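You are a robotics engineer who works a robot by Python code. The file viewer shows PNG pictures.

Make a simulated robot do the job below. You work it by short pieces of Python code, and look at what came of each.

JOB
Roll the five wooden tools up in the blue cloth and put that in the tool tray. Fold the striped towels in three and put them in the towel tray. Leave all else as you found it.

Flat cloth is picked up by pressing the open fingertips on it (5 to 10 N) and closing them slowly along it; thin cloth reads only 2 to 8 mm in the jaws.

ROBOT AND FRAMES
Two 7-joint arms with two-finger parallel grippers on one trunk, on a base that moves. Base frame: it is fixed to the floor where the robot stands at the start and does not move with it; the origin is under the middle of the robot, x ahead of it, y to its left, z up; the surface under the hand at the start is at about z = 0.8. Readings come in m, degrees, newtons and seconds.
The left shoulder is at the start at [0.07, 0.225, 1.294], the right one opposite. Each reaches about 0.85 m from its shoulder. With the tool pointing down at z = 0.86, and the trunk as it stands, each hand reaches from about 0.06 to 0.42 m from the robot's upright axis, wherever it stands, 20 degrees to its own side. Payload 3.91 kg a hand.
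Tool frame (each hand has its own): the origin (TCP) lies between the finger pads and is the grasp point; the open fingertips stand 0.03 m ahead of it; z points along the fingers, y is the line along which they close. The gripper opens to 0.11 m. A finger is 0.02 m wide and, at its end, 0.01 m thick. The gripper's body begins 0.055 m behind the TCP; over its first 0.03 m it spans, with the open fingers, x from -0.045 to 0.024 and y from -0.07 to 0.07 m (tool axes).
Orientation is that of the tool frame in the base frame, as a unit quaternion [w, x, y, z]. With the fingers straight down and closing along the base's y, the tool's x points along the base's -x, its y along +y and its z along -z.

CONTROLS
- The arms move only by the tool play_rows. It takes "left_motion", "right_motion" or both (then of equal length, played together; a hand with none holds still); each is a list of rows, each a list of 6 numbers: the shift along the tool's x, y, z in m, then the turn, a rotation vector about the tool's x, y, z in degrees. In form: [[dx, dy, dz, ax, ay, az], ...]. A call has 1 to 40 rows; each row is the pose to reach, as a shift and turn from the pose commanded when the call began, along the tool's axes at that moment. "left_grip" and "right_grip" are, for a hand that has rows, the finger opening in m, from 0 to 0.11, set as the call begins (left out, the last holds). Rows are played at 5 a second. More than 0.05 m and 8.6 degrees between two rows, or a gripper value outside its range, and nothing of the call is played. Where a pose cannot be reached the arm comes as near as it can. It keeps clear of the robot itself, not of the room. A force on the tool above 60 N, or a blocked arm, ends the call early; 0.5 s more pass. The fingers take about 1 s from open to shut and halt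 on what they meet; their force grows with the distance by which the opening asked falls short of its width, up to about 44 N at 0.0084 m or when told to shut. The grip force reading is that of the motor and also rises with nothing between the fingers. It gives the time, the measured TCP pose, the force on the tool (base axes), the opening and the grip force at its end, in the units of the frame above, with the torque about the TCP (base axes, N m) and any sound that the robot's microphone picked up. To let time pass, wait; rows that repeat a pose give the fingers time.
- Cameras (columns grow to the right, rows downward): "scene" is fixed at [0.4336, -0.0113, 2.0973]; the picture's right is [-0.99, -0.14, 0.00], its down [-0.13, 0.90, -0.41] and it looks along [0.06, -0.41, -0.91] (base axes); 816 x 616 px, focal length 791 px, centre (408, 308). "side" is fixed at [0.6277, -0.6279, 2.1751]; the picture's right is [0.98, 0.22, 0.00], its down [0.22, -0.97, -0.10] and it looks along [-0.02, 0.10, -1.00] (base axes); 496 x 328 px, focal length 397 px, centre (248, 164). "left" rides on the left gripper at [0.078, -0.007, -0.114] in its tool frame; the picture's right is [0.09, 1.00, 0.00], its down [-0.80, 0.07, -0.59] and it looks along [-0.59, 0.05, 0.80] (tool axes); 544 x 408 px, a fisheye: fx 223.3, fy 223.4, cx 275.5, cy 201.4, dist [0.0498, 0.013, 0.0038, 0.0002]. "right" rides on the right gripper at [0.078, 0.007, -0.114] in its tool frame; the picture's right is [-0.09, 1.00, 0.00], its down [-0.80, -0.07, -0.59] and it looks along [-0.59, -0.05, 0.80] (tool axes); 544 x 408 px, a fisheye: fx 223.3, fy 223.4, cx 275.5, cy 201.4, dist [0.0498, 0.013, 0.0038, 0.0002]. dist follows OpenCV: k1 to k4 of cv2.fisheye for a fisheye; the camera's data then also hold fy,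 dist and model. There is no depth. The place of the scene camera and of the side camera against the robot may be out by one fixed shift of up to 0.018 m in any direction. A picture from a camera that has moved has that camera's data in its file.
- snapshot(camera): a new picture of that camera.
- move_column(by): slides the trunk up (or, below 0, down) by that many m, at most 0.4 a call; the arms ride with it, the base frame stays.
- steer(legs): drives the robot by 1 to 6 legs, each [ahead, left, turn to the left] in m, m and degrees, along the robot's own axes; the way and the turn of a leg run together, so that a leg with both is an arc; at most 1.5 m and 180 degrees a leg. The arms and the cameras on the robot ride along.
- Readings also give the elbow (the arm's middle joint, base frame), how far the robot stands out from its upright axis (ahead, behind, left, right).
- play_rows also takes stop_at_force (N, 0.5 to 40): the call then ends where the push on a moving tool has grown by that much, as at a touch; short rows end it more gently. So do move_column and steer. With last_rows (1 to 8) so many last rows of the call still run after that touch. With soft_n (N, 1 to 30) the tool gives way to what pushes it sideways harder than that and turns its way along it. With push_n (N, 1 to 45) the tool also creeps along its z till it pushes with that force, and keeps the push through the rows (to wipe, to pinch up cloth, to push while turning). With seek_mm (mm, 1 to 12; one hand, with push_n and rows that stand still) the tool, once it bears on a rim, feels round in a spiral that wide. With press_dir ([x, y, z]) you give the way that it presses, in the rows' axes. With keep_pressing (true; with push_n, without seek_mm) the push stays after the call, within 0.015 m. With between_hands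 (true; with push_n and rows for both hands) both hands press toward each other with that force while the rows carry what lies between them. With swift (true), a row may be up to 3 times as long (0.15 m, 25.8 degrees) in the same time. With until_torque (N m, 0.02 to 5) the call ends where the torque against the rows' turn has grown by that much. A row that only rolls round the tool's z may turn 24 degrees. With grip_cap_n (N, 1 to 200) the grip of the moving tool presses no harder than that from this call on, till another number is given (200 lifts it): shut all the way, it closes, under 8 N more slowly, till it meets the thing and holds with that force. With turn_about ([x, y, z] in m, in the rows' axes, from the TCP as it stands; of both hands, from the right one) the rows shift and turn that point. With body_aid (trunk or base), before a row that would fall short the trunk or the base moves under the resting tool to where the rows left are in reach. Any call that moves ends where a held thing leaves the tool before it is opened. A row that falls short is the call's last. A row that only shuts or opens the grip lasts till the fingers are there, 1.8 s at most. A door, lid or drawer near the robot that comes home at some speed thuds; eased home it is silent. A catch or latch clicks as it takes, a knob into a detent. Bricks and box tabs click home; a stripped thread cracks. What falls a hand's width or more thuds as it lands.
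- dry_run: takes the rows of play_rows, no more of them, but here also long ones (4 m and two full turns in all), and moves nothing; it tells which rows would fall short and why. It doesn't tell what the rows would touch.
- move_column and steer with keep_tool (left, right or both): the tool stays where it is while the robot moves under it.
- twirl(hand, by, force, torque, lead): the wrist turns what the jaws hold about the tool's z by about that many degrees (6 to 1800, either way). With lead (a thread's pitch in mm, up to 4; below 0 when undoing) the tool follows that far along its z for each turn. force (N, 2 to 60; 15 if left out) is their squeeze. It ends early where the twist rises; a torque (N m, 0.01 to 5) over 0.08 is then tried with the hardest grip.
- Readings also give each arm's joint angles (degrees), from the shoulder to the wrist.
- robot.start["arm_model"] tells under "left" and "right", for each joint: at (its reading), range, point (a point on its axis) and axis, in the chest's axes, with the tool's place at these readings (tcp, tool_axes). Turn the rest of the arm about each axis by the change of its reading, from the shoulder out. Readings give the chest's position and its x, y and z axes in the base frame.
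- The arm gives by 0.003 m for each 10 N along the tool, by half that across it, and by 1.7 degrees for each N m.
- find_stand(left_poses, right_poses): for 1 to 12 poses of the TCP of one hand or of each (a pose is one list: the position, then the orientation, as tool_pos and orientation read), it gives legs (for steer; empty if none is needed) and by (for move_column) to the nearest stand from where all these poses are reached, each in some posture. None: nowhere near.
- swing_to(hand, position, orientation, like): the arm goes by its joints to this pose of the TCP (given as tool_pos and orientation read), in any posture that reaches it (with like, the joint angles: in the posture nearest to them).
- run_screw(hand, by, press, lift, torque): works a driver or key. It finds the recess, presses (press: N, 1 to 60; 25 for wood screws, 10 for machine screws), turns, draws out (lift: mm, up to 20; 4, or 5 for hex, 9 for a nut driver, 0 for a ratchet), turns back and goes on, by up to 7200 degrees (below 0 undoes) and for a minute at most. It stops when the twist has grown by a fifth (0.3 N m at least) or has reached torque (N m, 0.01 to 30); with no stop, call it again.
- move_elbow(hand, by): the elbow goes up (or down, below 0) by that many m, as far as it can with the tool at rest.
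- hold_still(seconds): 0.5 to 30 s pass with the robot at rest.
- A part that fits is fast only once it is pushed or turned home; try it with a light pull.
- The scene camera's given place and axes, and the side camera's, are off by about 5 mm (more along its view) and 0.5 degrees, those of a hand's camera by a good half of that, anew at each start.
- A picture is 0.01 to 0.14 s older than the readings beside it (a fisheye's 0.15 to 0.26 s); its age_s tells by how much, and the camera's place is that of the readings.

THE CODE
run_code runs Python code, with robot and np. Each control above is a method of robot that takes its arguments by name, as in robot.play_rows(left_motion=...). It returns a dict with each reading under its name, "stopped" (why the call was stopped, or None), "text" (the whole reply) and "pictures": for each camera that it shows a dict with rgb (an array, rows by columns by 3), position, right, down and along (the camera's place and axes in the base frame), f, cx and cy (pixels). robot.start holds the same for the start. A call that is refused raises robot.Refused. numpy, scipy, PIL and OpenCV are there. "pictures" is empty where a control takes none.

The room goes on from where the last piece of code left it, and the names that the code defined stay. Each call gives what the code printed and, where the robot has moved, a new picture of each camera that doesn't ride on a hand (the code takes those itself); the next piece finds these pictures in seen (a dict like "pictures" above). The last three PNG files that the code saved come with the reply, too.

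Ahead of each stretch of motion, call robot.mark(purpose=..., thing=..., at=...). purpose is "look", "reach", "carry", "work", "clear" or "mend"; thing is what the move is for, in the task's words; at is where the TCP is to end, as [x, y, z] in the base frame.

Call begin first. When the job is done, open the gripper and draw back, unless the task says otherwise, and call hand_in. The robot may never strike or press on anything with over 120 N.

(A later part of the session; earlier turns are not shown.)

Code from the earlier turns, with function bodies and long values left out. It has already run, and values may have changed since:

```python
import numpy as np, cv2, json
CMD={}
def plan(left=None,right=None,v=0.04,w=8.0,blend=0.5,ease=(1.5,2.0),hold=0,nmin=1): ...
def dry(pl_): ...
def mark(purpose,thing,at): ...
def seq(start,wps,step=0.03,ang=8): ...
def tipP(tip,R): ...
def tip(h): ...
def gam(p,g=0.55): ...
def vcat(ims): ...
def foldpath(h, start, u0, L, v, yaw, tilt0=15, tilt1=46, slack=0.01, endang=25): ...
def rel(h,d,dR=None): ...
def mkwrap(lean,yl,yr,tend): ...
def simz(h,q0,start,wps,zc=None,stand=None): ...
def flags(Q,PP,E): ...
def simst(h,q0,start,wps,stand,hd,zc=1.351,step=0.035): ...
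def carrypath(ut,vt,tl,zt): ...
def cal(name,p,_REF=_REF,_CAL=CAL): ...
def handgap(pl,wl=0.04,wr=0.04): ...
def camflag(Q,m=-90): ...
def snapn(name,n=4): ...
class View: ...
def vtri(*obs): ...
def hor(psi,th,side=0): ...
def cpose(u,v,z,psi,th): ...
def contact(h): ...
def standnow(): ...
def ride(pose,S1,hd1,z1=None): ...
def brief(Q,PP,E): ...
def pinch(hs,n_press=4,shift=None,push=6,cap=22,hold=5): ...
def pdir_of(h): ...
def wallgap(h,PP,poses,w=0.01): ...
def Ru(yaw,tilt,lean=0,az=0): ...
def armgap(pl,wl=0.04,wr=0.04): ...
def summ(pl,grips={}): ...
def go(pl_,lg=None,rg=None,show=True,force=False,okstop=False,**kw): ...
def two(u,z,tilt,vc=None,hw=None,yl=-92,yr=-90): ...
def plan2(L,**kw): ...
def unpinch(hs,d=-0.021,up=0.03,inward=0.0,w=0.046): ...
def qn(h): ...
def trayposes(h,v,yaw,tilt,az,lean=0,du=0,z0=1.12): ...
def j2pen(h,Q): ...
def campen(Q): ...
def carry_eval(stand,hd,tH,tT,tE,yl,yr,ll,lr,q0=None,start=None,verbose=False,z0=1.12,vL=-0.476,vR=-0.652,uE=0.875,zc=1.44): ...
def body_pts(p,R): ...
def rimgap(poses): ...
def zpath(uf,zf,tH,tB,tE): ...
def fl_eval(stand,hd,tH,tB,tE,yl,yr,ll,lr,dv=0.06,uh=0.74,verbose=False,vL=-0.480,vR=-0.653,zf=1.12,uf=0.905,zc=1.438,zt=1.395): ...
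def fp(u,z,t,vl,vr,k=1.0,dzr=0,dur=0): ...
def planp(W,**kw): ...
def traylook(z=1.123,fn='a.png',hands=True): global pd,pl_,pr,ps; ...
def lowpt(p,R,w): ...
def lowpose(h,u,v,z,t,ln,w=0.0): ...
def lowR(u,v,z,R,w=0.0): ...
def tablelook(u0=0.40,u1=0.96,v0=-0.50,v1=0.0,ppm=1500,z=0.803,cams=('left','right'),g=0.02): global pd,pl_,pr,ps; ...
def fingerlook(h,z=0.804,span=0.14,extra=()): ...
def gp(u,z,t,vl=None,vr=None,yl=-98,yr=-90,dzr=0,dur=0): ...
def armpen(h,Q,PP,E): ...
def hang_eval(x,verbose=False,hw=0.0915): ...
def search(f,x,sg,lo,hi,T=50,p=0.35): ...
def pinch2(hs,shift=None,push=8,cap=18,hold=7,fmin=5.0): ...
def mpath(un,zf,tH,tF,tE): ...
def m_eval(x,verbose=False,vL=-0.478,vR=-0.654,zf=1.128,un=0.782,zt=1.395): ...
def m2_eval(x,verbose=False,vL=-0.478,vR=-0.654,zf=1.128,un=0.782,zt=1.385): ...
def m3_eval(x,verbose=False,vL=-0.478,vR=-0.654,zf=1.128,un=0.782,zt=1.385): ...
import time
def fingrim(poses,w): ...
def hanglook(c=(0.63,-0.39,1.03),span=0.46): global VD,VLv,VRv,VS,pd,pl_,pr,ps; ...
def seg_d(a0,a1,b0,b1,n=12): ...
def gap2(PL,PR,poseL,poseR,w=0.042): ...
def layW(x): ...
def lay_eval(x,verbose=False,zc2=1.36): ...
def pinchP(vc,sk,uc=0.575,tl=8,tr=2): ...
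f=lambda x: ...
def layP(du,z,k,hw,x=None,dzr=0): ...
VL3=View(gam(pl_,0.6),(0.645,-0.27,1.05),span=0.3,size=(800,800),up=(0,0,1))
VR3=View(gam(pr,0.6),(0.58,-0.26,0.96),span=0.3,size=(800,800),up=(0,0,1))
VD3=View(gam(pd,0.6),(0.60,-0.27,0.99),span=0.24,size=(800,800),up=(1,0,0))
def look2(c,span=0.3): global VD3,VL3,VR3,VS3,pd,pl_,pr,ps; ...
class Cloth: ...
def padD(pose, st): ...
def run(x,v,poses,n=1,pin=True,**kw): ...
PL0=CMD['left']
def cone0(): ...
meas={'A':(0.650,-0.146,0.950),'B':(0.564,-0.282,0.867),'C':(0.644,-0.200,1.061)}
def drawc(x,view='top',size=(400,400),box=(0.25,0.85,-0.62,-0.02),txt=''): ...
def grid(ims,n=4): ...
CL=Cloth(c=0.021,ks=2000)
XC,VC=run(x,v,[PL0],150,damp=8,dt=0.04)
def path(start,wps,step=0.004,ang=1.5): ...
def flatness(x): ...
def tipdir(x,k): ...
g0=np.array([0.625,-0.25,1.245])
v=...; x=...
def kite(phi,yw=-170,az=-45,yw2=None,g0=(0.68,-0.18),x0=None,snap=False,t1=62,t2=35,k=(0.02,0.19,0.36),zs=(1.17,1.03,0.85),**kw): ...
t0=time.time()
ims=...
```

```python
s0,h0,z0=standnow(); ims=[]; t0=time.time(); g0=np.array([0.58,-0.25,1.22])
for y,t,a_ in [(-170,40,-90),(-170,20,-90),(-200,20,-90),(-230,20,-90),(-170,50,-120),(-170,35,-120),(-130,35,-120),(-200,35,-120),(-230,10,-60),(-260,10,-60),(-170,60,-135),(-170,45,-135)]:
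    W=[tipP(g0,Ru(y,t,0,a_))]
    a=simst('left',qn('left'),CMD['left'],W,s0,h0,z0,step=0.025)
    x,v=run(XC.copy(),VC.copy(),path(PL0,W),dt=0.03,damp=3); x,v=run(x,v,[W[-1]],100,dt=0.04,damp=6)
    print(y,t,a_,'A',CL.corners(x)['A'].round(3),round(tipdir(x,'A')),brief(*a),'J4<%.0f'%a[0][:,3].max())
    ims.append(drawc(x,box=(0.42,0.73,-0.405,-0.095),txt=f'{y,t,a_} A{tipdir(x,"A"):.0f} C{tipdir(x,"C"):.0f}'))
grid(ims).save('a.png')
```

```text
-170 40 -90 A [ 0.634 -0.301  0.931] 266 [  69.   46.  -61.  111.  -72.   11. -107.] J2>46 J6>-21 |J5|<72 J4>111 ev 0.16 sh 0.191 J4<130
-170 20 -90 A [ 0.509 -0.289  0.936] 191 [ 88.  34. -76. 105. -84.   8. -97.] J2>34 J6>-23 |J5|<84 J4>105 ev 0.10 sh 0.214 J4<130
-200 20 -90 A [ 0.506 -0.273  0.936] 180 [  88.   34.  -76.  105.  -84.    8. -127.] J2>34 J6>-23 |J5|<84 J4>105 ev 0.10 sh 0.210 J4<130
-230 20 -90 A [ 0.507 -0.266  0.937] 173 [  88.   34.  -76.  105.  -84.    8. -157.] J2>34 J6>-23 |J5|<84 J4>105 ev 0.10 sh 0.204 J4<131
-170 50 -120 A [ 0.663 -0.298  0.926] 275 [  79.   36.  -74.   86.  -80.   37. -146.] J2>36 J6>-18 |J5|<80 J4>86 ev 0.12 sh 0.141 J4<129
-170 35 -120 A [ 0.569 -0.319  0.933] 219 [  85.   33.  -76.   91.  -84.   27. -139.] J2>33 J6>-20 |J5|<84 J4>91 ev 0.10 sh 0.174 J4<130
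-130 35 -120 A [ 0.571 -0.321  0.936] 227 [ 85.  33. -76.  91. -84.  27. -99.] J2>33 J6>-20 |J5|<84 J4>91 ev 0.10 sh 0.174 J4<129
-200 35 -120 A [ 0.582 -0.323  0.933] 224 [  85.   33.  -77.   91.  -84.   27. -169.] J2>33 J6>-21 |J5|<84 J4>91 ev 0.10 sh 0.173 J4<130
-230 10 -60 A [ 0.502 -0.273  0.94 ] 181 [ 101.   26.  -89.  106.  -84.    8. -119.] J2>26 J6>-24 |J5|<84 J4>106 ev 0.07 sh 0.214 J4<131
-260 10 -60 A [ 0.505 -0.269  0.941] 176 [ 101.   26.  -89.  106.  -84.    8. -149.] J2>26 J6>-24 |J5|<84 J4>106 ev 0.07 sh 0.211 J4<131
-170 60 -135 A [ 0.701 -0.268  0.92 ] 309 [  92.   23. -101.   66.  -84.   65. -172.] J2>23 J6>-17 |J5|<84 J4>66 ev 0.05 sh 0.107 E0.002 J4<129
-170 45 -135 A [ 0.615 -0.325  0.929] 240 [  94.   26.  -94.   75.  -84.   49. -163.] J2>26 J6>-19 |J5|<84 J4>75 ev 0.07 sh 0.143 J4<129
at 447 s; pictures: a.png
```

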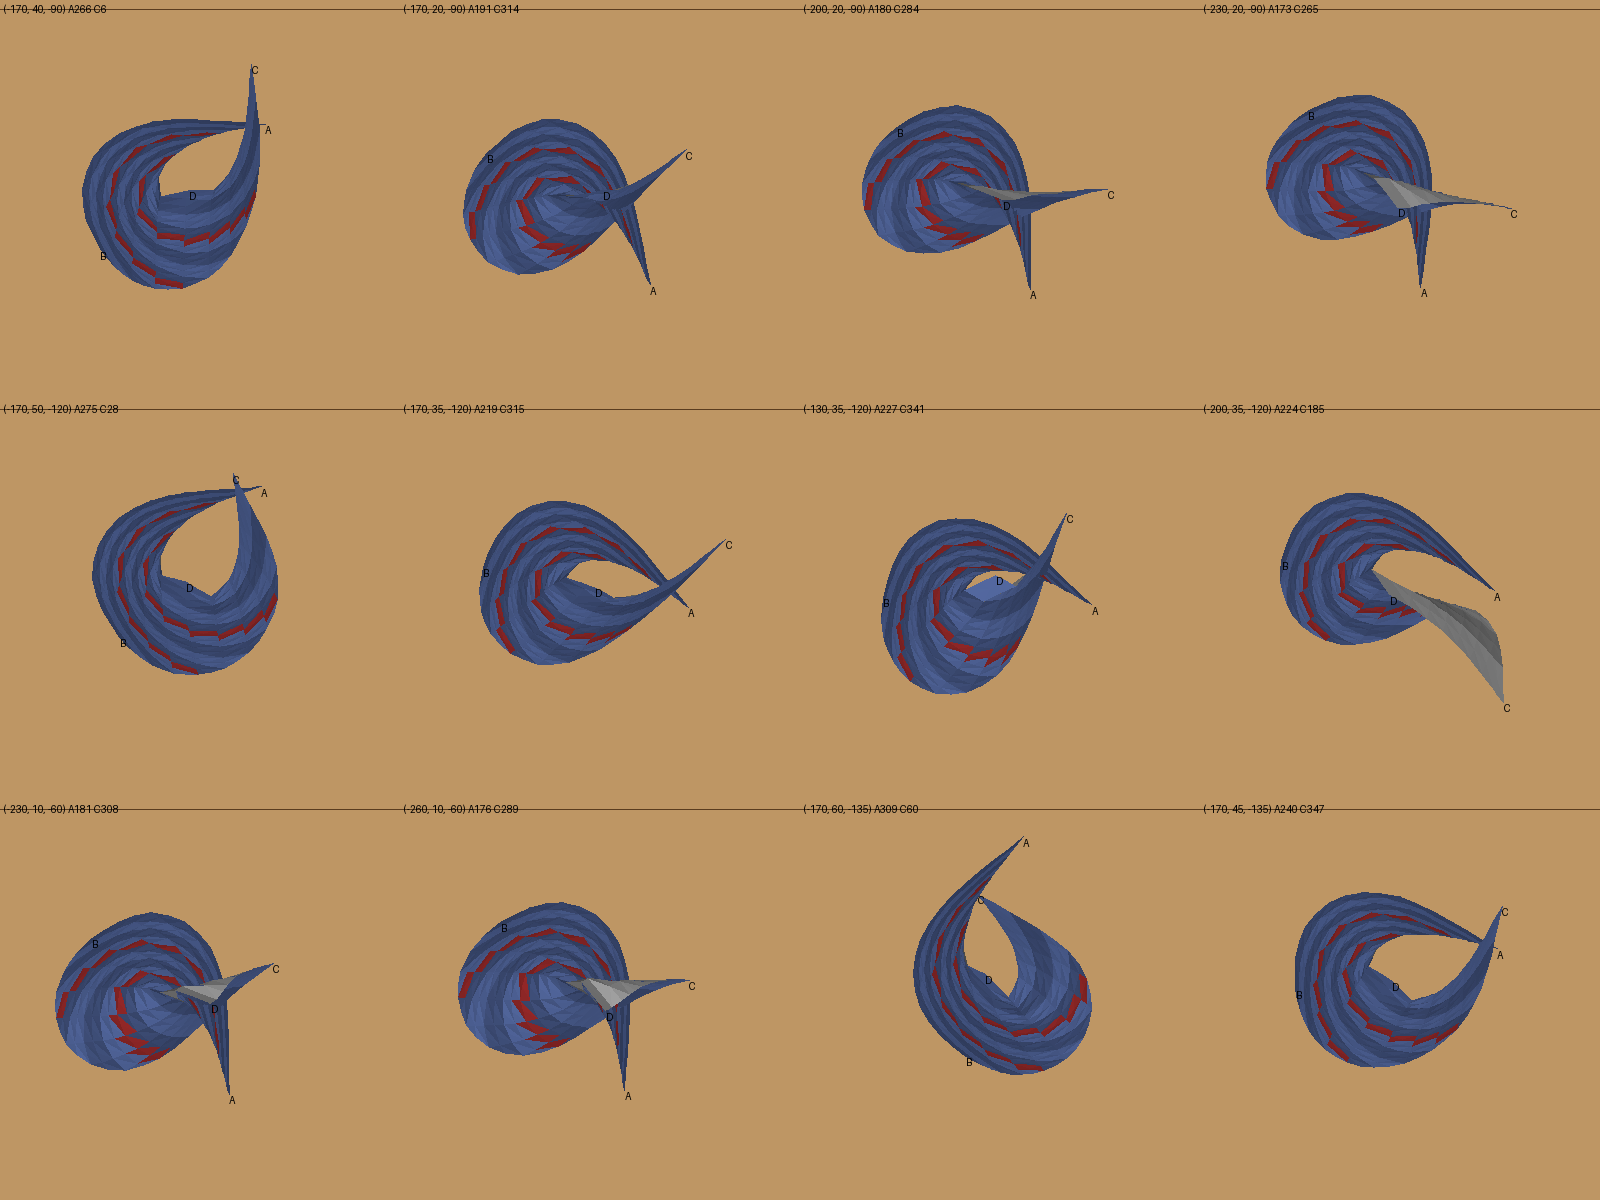

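```python
def edgegap(x):
    g=x.reshape(CL.ns,CL.nt,3); a=g[6:,0]; c=np.vstack([g[0,7:],g[:6,-1]])
    ip=lambda P:np.vstack([P[:-1]+(P[1:]-P[:-1])*k for k in(0,0.33,0.66)])
    return np.linalg.norm(ip(a)[:,None]-ip(c)[None],axis=2).min()
ims=[]; g0=np.array([0.60,-0.19,1.22])
for wp in [[(-200,22,-90)],[(-210,28,-90)],[(-220,30,-75)],[(-230,25,-60)],[(-150,45,-45),(-200,22,-90)],[(-170,35,-45),(-215,22,-75)],[(-200,40,-60),(-215,25,-85)],[(-240,30,-45)]]:
    W=[tipP(g0,Ru(y,t,0,a_)) for y,t,a_ in wp]; P_=[]; st=PL0
    for w_ in W: P_+=path(st,[w_],0.003,1.0); st=w_
    a=simst('left',qn('left'),CMD['left'],W,s0,h0,z0,step=0.025)
    x,v=XC.copy(),VC.copy(); eg=[]
    for P1 in P_+[W[-1]]*100: x,v=run(x,v,[P1],dt=0.04,damp=4); eg.append(edgegap(x))
    print(wp,'C',CL.corners(x)['C'].round(3),round(tipdir(x,'C')),'gap %.3f end %.3f'%(min(eg),eg[-1]),brief(*a))
    ims.append(drawc(x,box=(0.44,0.75,-0.365,-0.055),txt=f'{wp} A{tipdir(x,"A"):.0f} C{tipdir(x,"C"):.0f}'))
grid(ims).save('a.png')
for az in(60,80,100,115):
  for t in (45,70,90):
    R_=Ru(0,t,0,az); G_=np.array([0.60,-0.30,1.05]); W=[tipP(G_-R_[:,2]*0.08,R_),tipP(G_,R_)]
    a=simst('right',qn('right'),CMD['right'],W,s0,h0,z0,step=0.025); print('R',az,t,brief(*a),'J4<%.0f'%a[0][:,3].max(),'wall %.3f'%wallgap('right',a[1],W))
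```

```text
[(-200, 22, -90)] C [ 0.601 -0.278  1.029] 282 gap 0.002 end 0.038 [  87.   43.  -75.  104.  -84.   12. -137.] J2>43 J6>-22 |J5|<84 J4>104 ev 0.15 sh 0.201
[(-210, 28, -90)] C [ 0.584 -0.289  1.035] 268 gap 0.002 end 0.041 [  79.   47.  -67.  105.  -83.   12. -150.] J2>47 J6>-21 |J5|<83 J4>105 ev 0.16 sh 0.195
[(-220, 30, -75)] C [ 0.592 -0.285  1.032] 276 gap 0.001 end 0.054 [  76.   51.  -64.  113.  -78.    5. -144.] J2>51 J6>-22 |J5|<78 J4>113 ev 0.18 sh 0.203
[(-230, 25, -60)] C [ 0.626 -0.278  1.03 ] 289 gap 0.002 end 0.043 [  78.   47.  -65.  116.  -83.   -3. -133.] J2>47 J6>-24 |J5|<83 J4>116 ev 0.16 sh 0.211
[(-150, 45, -45), (-200, 22, -90)] C [ 0.601 -0.278  1.029] 282 gap 0.001 end 0.038 [  87.   43.  -75.  104.  -84.   12. -137.] J2>43 J6>-28 |J5|<84 J4>104 ev 0.15 sh 0.202
[(-170, 35, -45), (-215, 22, -75)] C [ 0.614 -0.278  1.029] 286 gap 0.001 end 0.039 [  84.   45.  -71.  110.  -84.    5. -135.] J2>45 J6>-26 |J5|<84 J4>110 ev 0.15 sh 0.211
[(-200, 40, -60), (-215, 25, -85)] C [ 0.591 -0.282  1.031] 272 gap 0.001 end 0.043 [  81.   46.  -68.  107.  -84.    9. -148.] J2>46 J6>-23 |J5|<84 J4>107 ev 0.16 sh 0.202
[(-240, 30, -45)] C [ 0.64  -0.276  1.032] 297 gap 0.002 end 0.051 [  75.   50.  -64.  123.  -80.  -13. -127.] J2>50 J6>-25 |J5|<80 J4>123 ev 0.17 sh 0.214
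R 60 45 [  2.  11.  -6. 107. -74. -43.  30.] J2>-0 J6>-43 |J5|<84 J4>102 ev -0.58 sh 0.136 J4<120 wall 0.098
R 60 70 [ -9.   9.   1. 102. -62. -13.   7.] J2>1 J6>-13 |J5|<69 J4>99 ev -0.57 sh 0.155 J4<111 wall 0.077
R 60 90 [ -8.   7.   3.  87. -63.  12.  -6.] J2>2 J6>4 |J5|<68 J4>87 ev -0.56 sh 0.163 J4<96 wall 0.074
R 80 45 [ 21.  28. -25.  96. -75. -18.  31.] J2>1 J6>-24 |J5|<84 J4>96 ev -0.67 sh 0.098 J4<109 wall 0.008
R 80 70 [  9.  17.  -5.  84. -78.  -3.   6.] J2>3 J6>-3 |J5|<83 J4>84 ev -0.61 sh 0.104 J4<99 wall 0.046
R 80 90 [ 12.  17.  -8.  67. -79.  21.  -9.] J2>4 J6>4 |J5|<84 J4>65 ev -0.61 sh 0.110 J4<94 wall 0.027
R 100 45 [ 40.  31. -44.  82. -79.   0.  19.] J2>3 J6>-17 |J5|<84 J4>82 ev -0.68 sh 0.057 J4<103 wall -0.001
R 100 70 [ 36.  29. -41.  64. -79.  24.   0.] J2>4 J6>-2 |J5|<84 J4>62 ev -0.66 sh 0.029 J4<96 wall 0.011
R 100 90 [ 49.  20. -67.  34. -84.  64. -22.] J2>4 J6>3 |J5|<84 J4>34 ev -0.64 sh 0.003 J4<93 wall 0.039
R 115 45 [ 58.  29. -66.  69. -80.  17.   8.] J2>3 J6>-13 |J5|<84 J4>69 ev -0.66 sh 0.026 J4<100 wall 0.012
R 115 70 [ 62.  20. -82.  40. -84.  54. -16.] J2>4 J6>-1 |J5|<84 J4>35 ev -0.65 sh -0.038 J4<95 wall 0.028
R 115 90 [  62.   12. -112.   29.  -52.   99.    0.] J2>4 J6>2 |J5|<84 J4>16 ev -0.63 sh -0.026 J4<93 wall 0.049
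at 447 s; pictures: a.png
```

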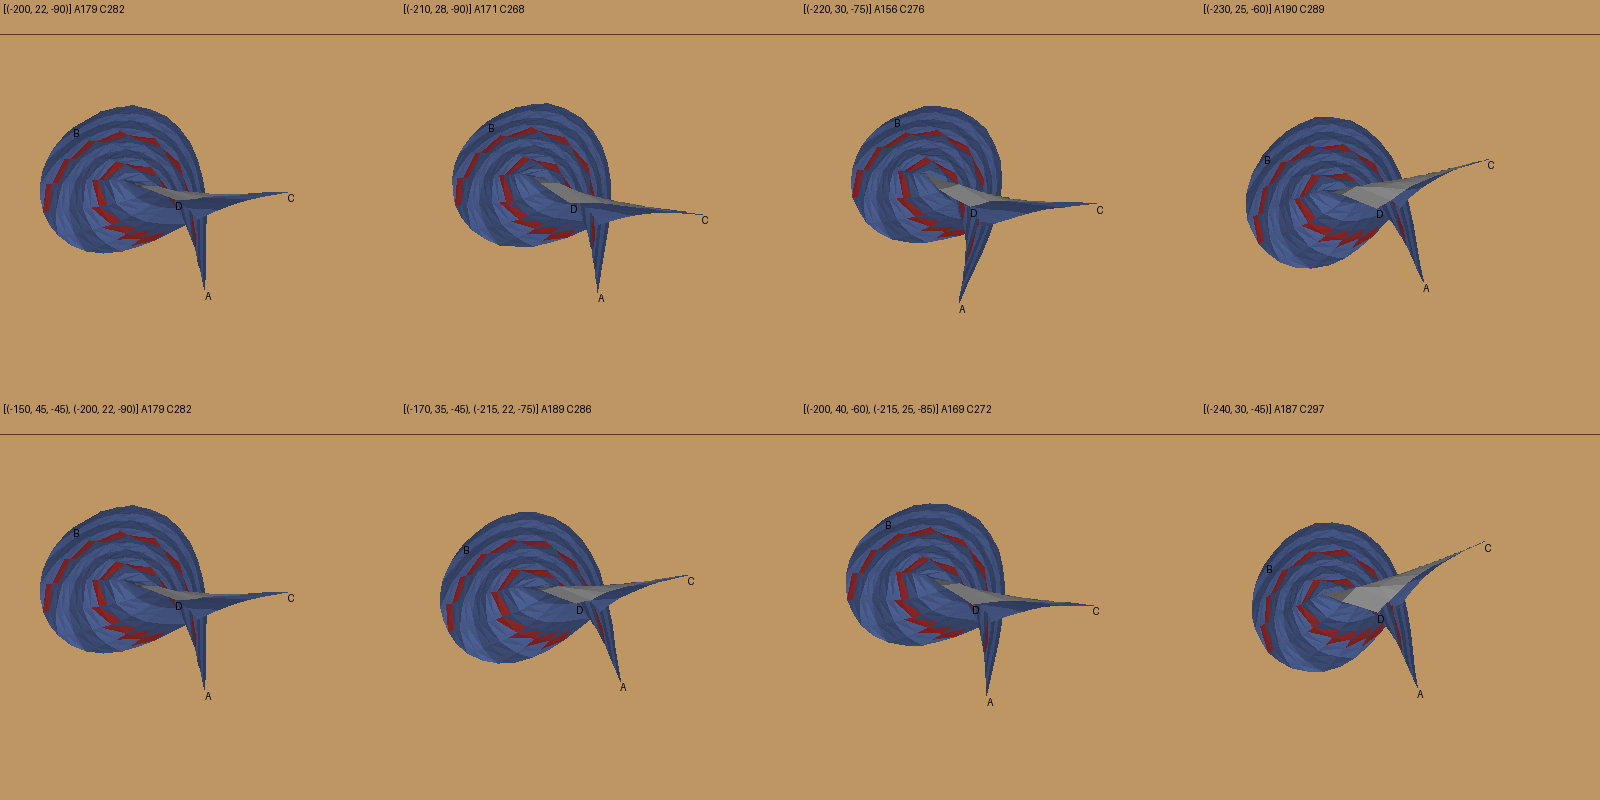

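```python
pl=plan(left=[tipP((0.60,-0.215,1.228),Ru(-185,38,0,-86))],v=0.01,w=3.5,ease=(4,6))
summ(dict(pl,right=[CMD['right']]*len(pl['left'])),{'left':0.002,'right':0.036}); print(dry(pl))
mark('work','grey striped towel: turn its open side toward the right hand',pl['left'][-1][0])
r=go(pl)
time.sleep(2.0)
look2((0.60,-0.25,0.97),0.34)
```

```text
check left 21 rows {'shelf': 0.122, 'wall': 0.475, 'back': 0.29, 'body_z': 0.435, 'tip_z': 0.421, 'err': 0.0} q_end [  72.   50.  -62.  108.  -74.   12. -122.]
 check right 21 rows {'shelf': 0.219, 'wall': 0.157, 'back': 0.415, 'body_z': 0.082, 'tip_z': 0.125, 'err': 0.0} q_end [-31.  -2.   7.  95. -45.   1. -17.]
     left minJ2 50 (J1 72) minJ6 -27 |J5| 74 |J3| 62 J4 108-132 J7 -122..-86 elbv 0.170 
     right minJ2 -2 (J1 -31) minJ6 1 |J5| 45 |J3| 7 J4 95-95 J7 -17..-17 elbv -0.491 
     gap (np.float64(0.286), 0)
every row is in reach
Traceback (most recent call last):
  File "code272", line 5, in <module>
    r=go(pl)
  File "code135", line 8, in go
    r=robot.play_rows(**a,**kw); upd(r,show or bool(r['stopped']))
                                 ~~~^^^^^^^^^^^^^^^^^^^^^^^^^^^^^^
  File "code10", line 10, in upd
    if show: report(r)
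             ~~~~~~^^^
  File "code10", line 14, in report
    p,R=meas(h)
        ~~~~^^^
TypeError: 'dict' object is not callable
at 451 s; pictures: scene, side
```

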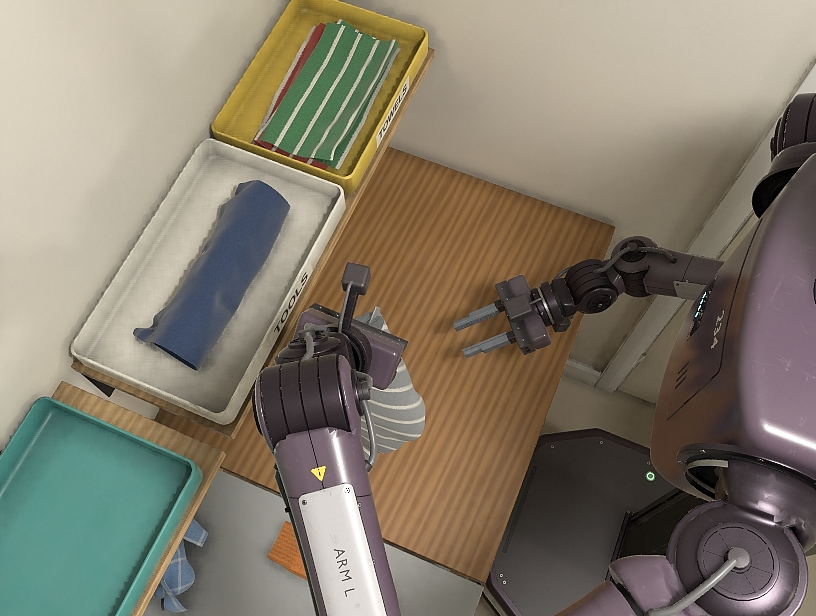

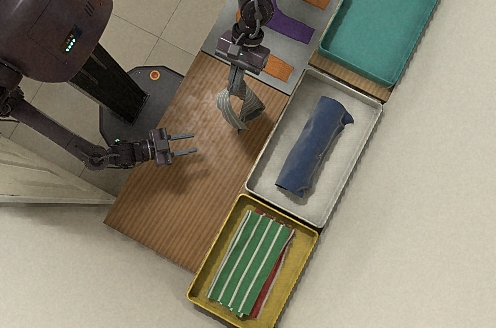

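```python
import linecache, ast
MEAS=meas
defs={}
for i in range(1,280):
    src=''.join(linecache.getlines(f'code{i}'))
    if not src: continue
    try: tr=ast.parse(src)
    except Exception: continue
    for nd in tr.body:
        if isinstance(nd,(ast.FunctionDef,ast.ClassDef)): defs.setdefault(nd.name,[]).append((i,ast.get_source_segment(src,nd)))
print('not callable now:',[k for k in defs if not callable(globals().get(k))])
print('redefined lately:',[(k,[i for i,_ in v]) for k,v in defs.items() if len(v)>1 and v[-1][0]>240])
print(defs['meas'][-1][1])
exec(defs['meas'][-1][1])
CMD['left']=pl['left'][-1]
print(tip('left'),meas('left')[0],CMD['left'][0],qn('left'))
look2((0.60,-0.25,0.97),0.34)
```

```text
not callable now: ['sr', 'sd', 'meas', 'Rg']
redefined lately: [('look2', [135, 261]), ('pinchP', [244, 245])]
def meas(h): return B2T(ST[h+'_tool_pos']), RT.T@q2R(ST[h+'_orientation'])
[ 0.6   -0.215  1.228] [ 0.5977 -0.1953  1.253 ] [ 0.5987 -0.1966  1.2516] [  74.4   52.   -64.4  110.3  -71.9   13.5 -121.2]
at 452 s; pictures: a.png, b.png
```

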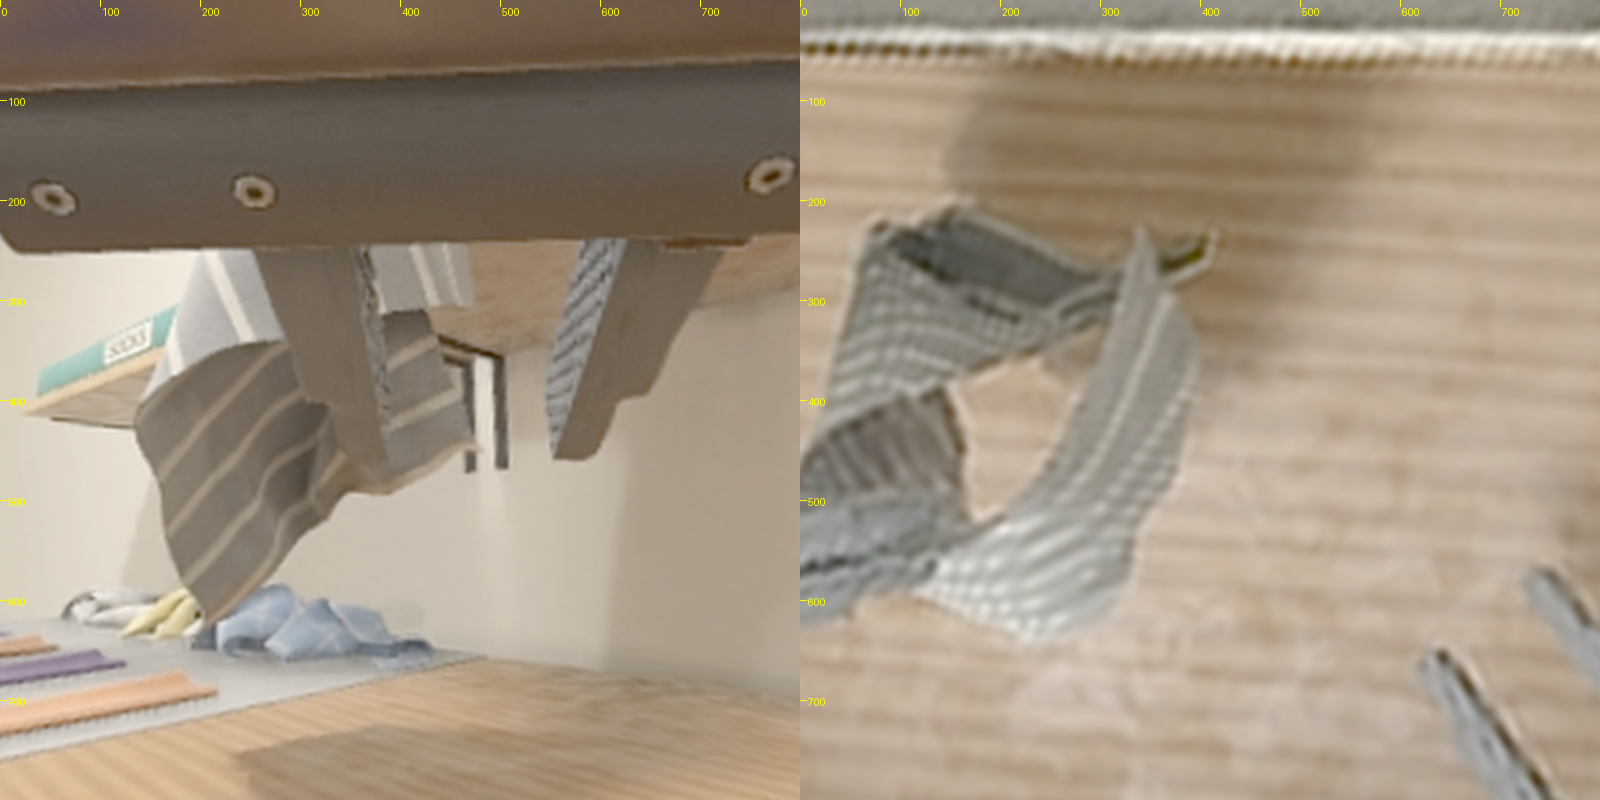

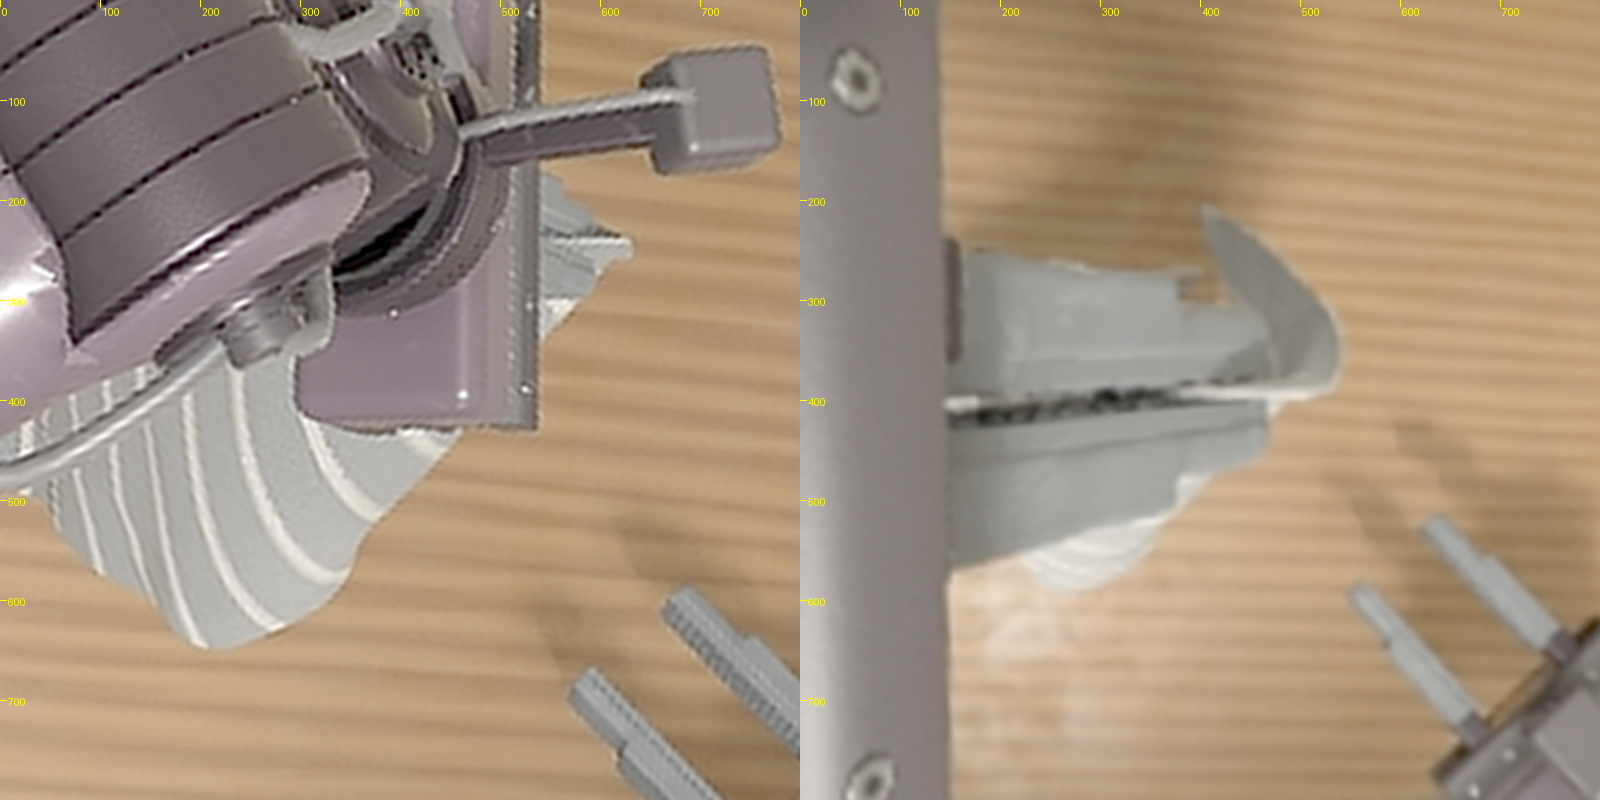

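```python
print('C',vtri((VD3,340,228),(VL3,405,208)),'A',vtri((VD3,415,235),(VR3,482,450)))
PL1=CMD['left']
X1,V1=run(XC.copy(),VC.copy(),path(PL0,[PL1],0.003,1.0)+[PL1]*100,dt=0.04,damp=4); print({k:p.round(3) for k,p in CL.corners(X1).items()},tipdir(X1,'A'),tipdir(X1,'C'))
ims=[drawc(X1,box=(0.44,0.75,-0.365,-0.055))]; g0=np.array([0.585,-0.20,1.225])
for y,t,a_ in [(-210,30,-95),(-215,25,-95),(-205,28,-105),(-225,32,-90),(-215,35,-100),(-220,20,-90),(-235,30,-80)]:
    W=[tipP(g0,Ru(y,t,0,a_))]
    a=simst('left',qn('left'),CMD['left'],W,s0,h0,z0,step=0.025)
    x,v=run(X1.copy(),V1.copy(),path(PL1,W,0.003,1.0)+[W[-1]]*100,dt=0.04,damp=4)
    print(y,t,a_,'C',CL.corners(x)['C'].round(3),round(tipdir(x,'C')),brief(*a),dry(plan(left=W))[:60])
    ims.append(drawc(x,box=(0.44,0.75,-0.365,-0.055),txt=f'{y,t,a_} A{tipdir(x,"A"):.0f} C{tipdir(x,"C"):.0f}'))
grid(ims).save('a.png')
```

```text
C (array([ 0.6658, -0.2416,  1.0436]), np.float64(0.0014)) A (array([ 0.6547, -0.2523,  0.9539]), np.float64(0.0003))
{'A': array([ 0.647, -0.27 ,  0.94 ]), 'B': array([ 0.564, -0.133,  0.845]), 'C': array([ 0.693, -0.285,  1.059]), 'D': array([ 0.598, -0.208,  1.26 ])} 260.37346051077776 349.24339839658313
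-210 30 -95 C [ 0.566 -0.313  1.048] 241 [  82.   47.  -70.  107.  -80.   16. -153.] J2>47 J6>14 |J5|<80 J4>107 ev 0.16 sh 0.195 every row is in reach
-215 25 -95 C [ 0.56  -0.289  1.036] 262 [  85.   44.  -72.  106.  -84.   14. -156.] J2>44 J6>14 |J5|<84 J4>106 ev 0.15 sh 0.195 every row is in reach
-205 28 -105 C [ 0.554 -0.302  1.043] 256 [  85.   43.  -73.  102.  -84.   19. -159.] J2>43 J6>15 |J5|<84 J4>102 ev 0.15 sh 0.193 every row is in reach
-225 32 -90 C [ 0.549 -0.293  1.04 ] 201 [  81.   50.  -70.  110.  -76.   15. -162.] J2>50 J6>14 |J5|<76 J4>109 ev 0.17 sh 0.195 every row is in reach
-215 35 -100 C [ 0.521 -0.274  1.04 ] 177 [  81.   49.  -71.  105.  -78.   21. -165.] J2>49 J6>15 |J5|<78 J4>105 ev 0.17 sh 0.190 every row is in reach
-220 20 -90 C [ 0.577 -0.285  1.033] 270 [  90.   42.  -77.  108.  -84.   12. -152.] J2>42 J6>12 |J5|<84 J4>107 ev 0.14 sh 0.197 every row is in reach
-235 30 -80 C [ 0.578 -0.304  1.042] 227 [  81.   51.  -70.  115.  -76.    9. -160.] J2>51 J6>9 |J5|<76 J4>110 ev 0.17 sh 0.196 every row is in reach
at 452 s; pictures: scene, side, a.png
```

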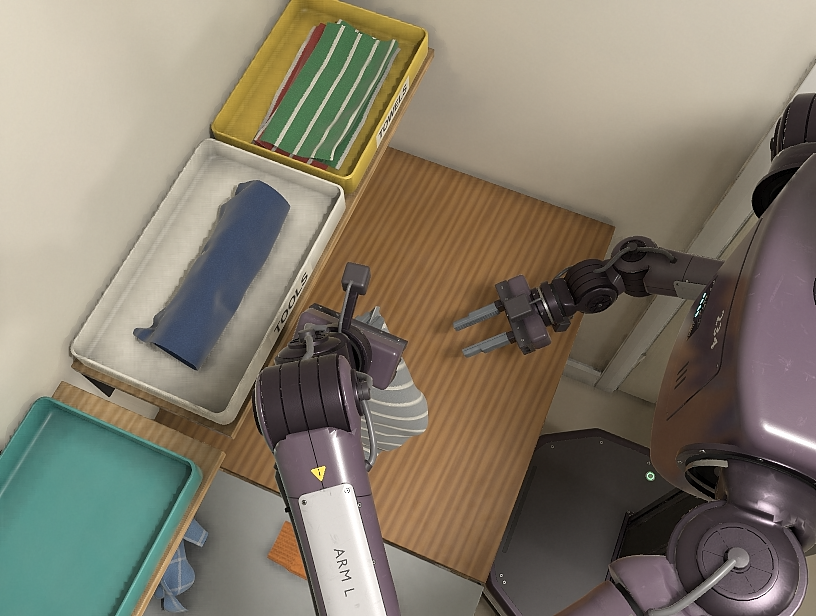

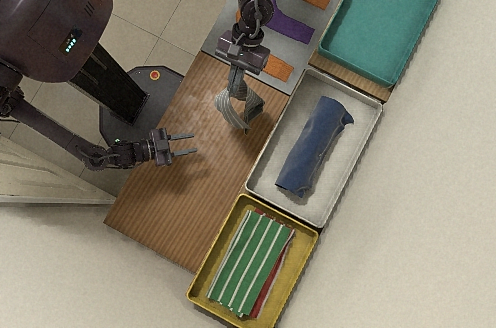

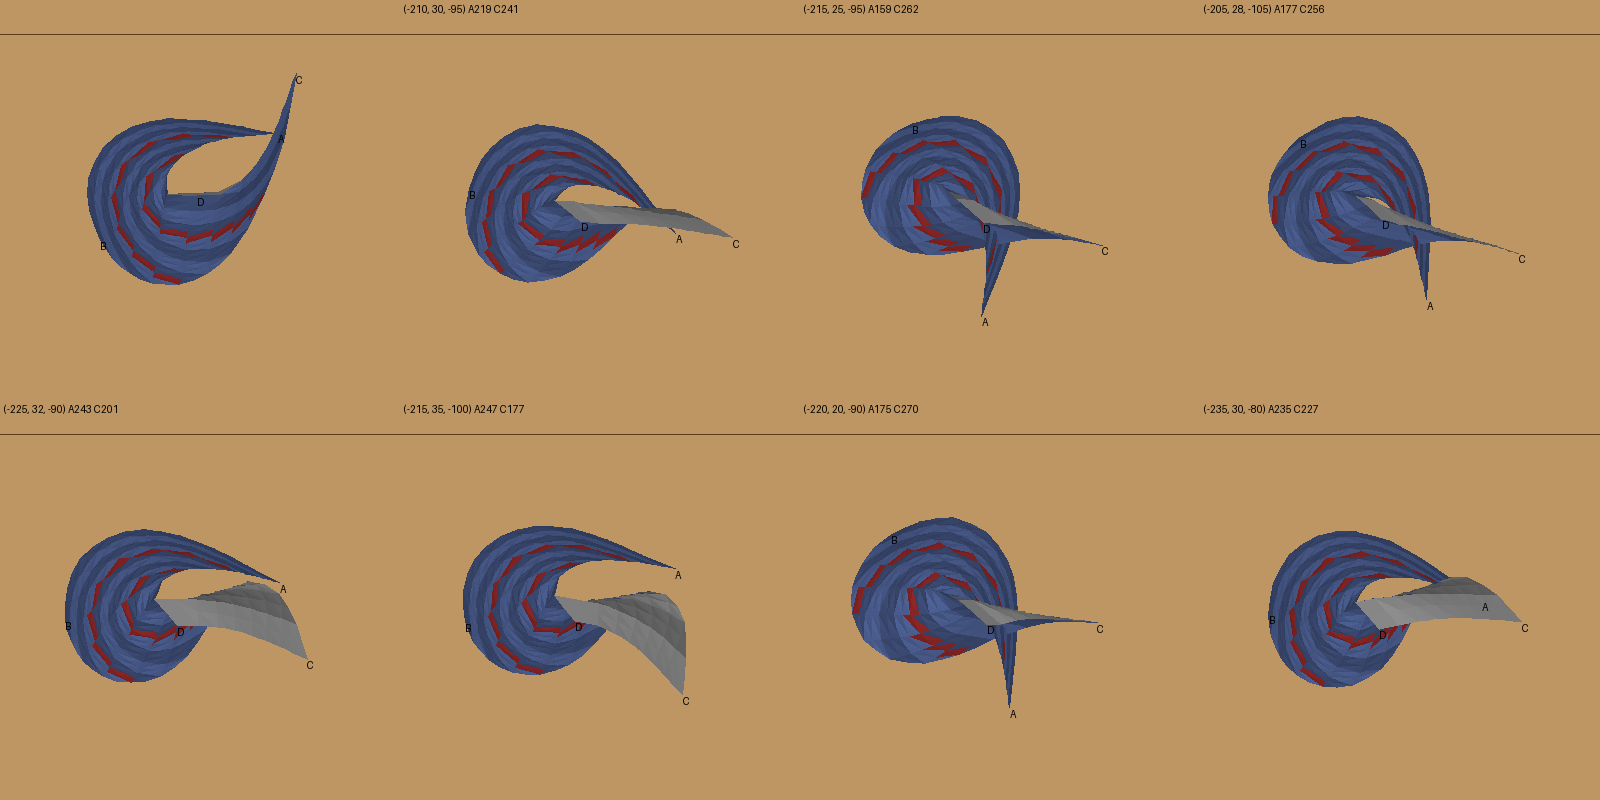

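```python
pl=plan(left=[tipP((0.595,-0.205,1.228),Ru(-221,32,0,-94))],v=0.01,w=4,ease=(3,5))
summ(dict(pl,right=[CMD['right']]*len(pl['left'])),{'left':0.002,'right':0.036})
mark('work','grey striped towel: turn its second corner toward the right hand',pl['left'][-1][0])
r=go(pl)
time.sleep(2.0)
look2((0.58,-0.26,1.0),0.32)
```

```text
check left 15 rows {'shelf': 0.125, 'wall': 0.512, 'back': 0.276, 'body_z': 0.456, 'tip_z': 0.42, 'err': 0.0} q_end [  82.   47.  -71.  105.  -78.   17. -165.]
 check right 15 rows {'shelf': 0.219, 'wall': 0.157, 'back': 0.415, 'body_z': 0.082, 'tip_z': 0.125, 'err': 0.0} q_end [-31.  -2.   7.  95. -45.   1. -17.]
     left minJ2 47 (J1 82) minJ6 13 |J5| 78 |J3| 71 J4 105-109 J7 -165..-123 elbv 0.159 
     right minJ2 -2 (J1 -31) minJ6 1 |J5| 45 |J3| 7 J4 95-95 J7 -17..-17 elbv -0.492 
     gap (np.float64(0.301), 0)
l p [ 0.5949 -0.1891  1.2545] z [-0.04 -0.53 -0.85] y [-0.72  0.6  -0.35] F [0.4 0.9 2.3] w 0.0019 gf 21.7 q [  91   50  -82  107  -71   21 -162] elb [0.41 0.17 1.44]
r p [ 0.5024 -0.3635  0.9454] z [ 0.73  0.61 -0.31] y [-0.64  0.76  0.  ] F [3.1 1.5 0. ] w 0.0363 gf 0.0 q [-32  -2   7  96 -45   1 -17] elb [ 0.06 -0.49  1.17]
t 455.7 chest [ 0.135 -0.276  1.435]
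   left joints allow a turn about the tool's z of : [10.0, -330.0]
   stops so far : 1
at 456 s; pictures: scene, side, a.png, b.png
```

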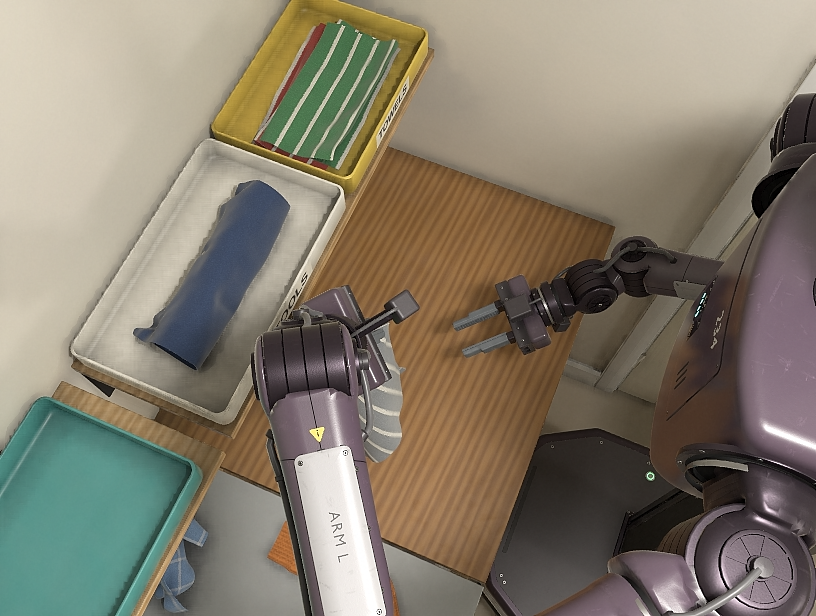

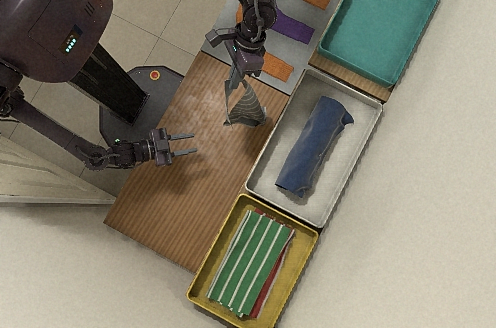

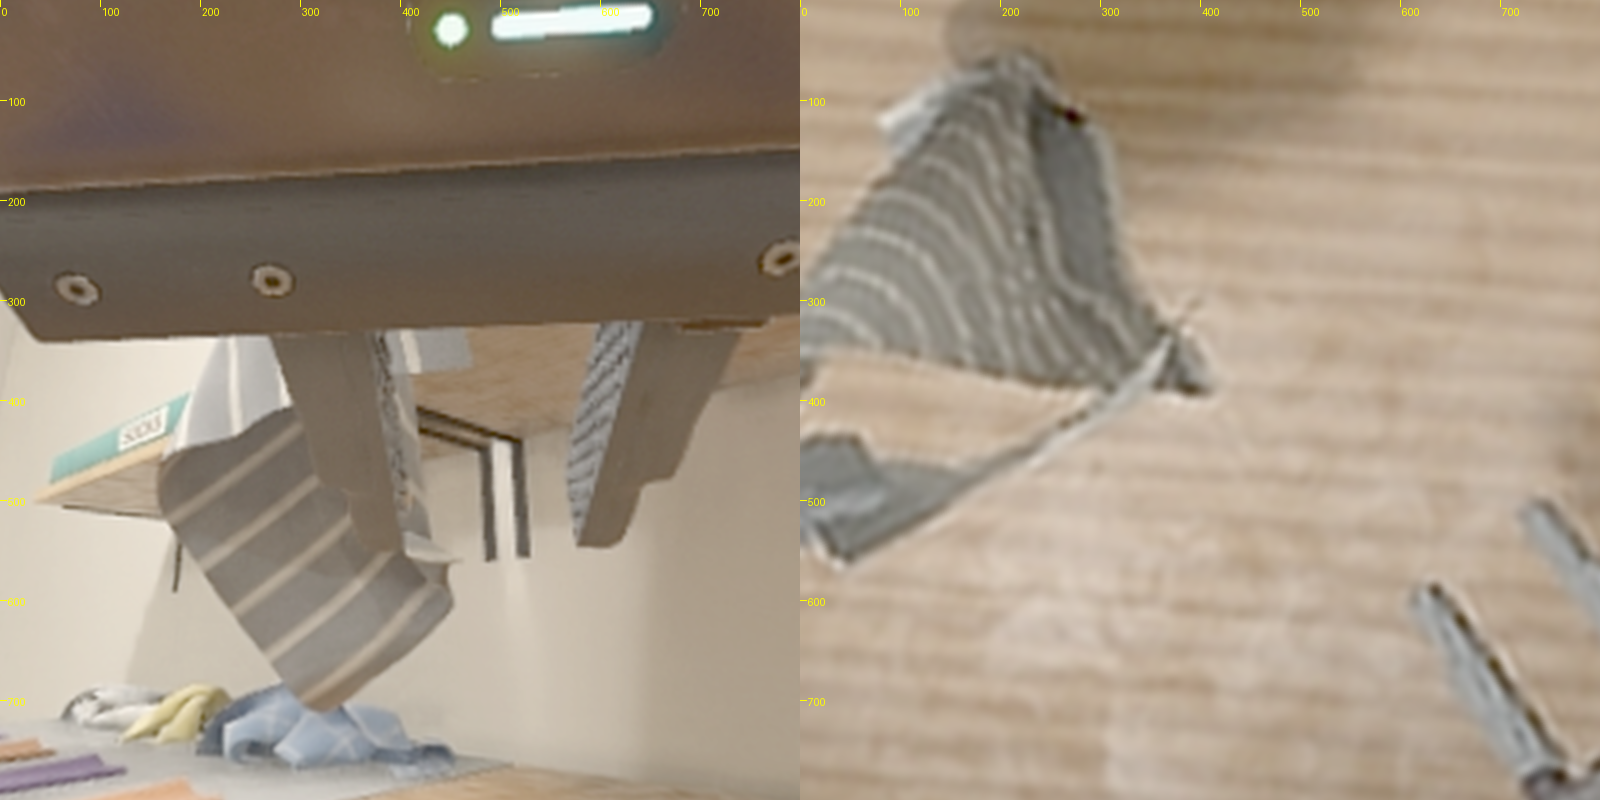

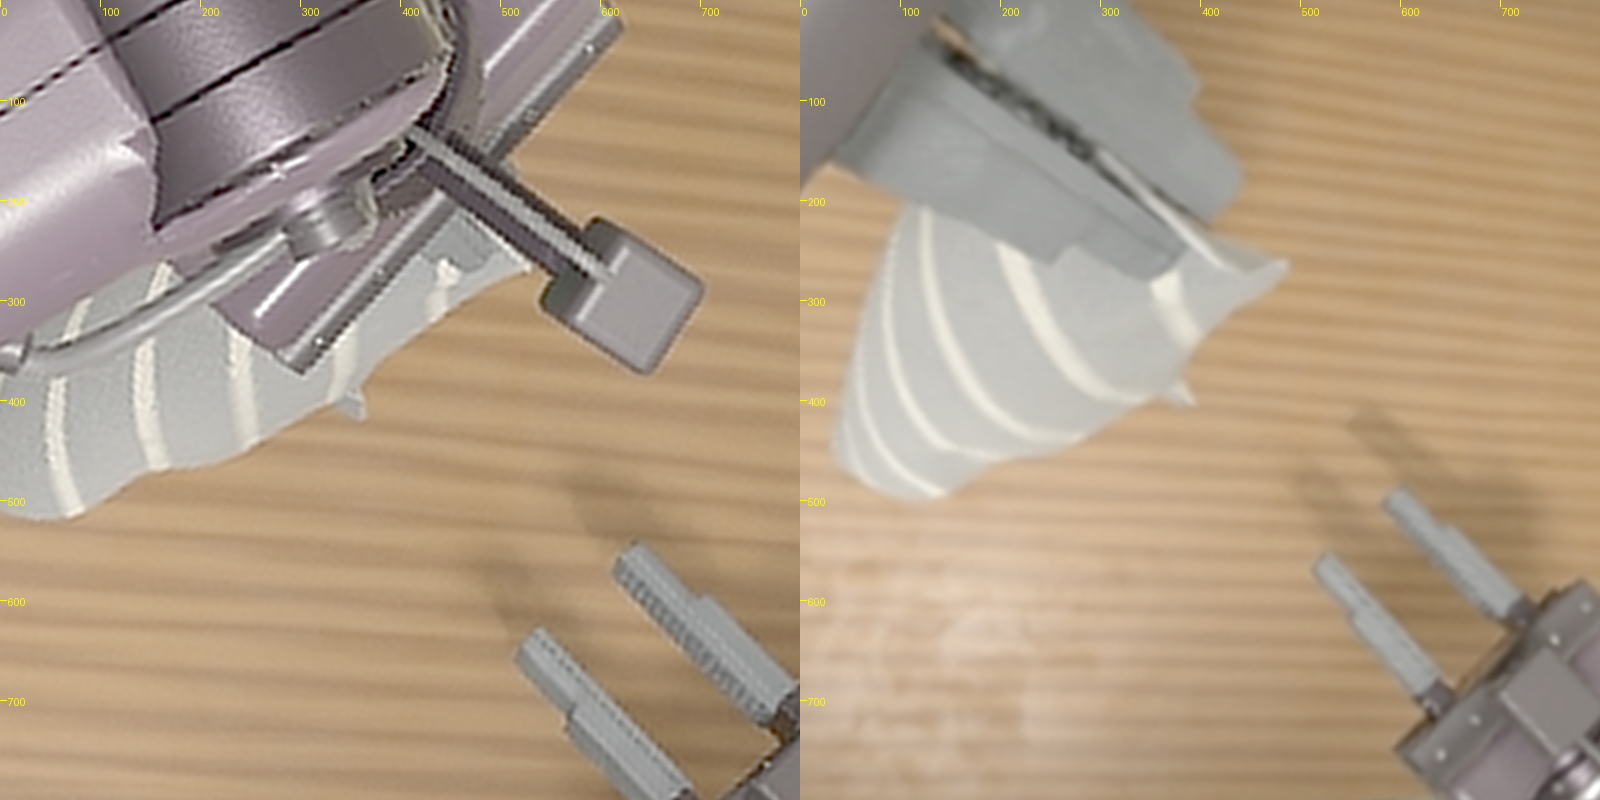

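```python
look2((0.59,-0.25,1.03),0.22)
```

```text
at 456 s; pictures: a.png, b.png
```

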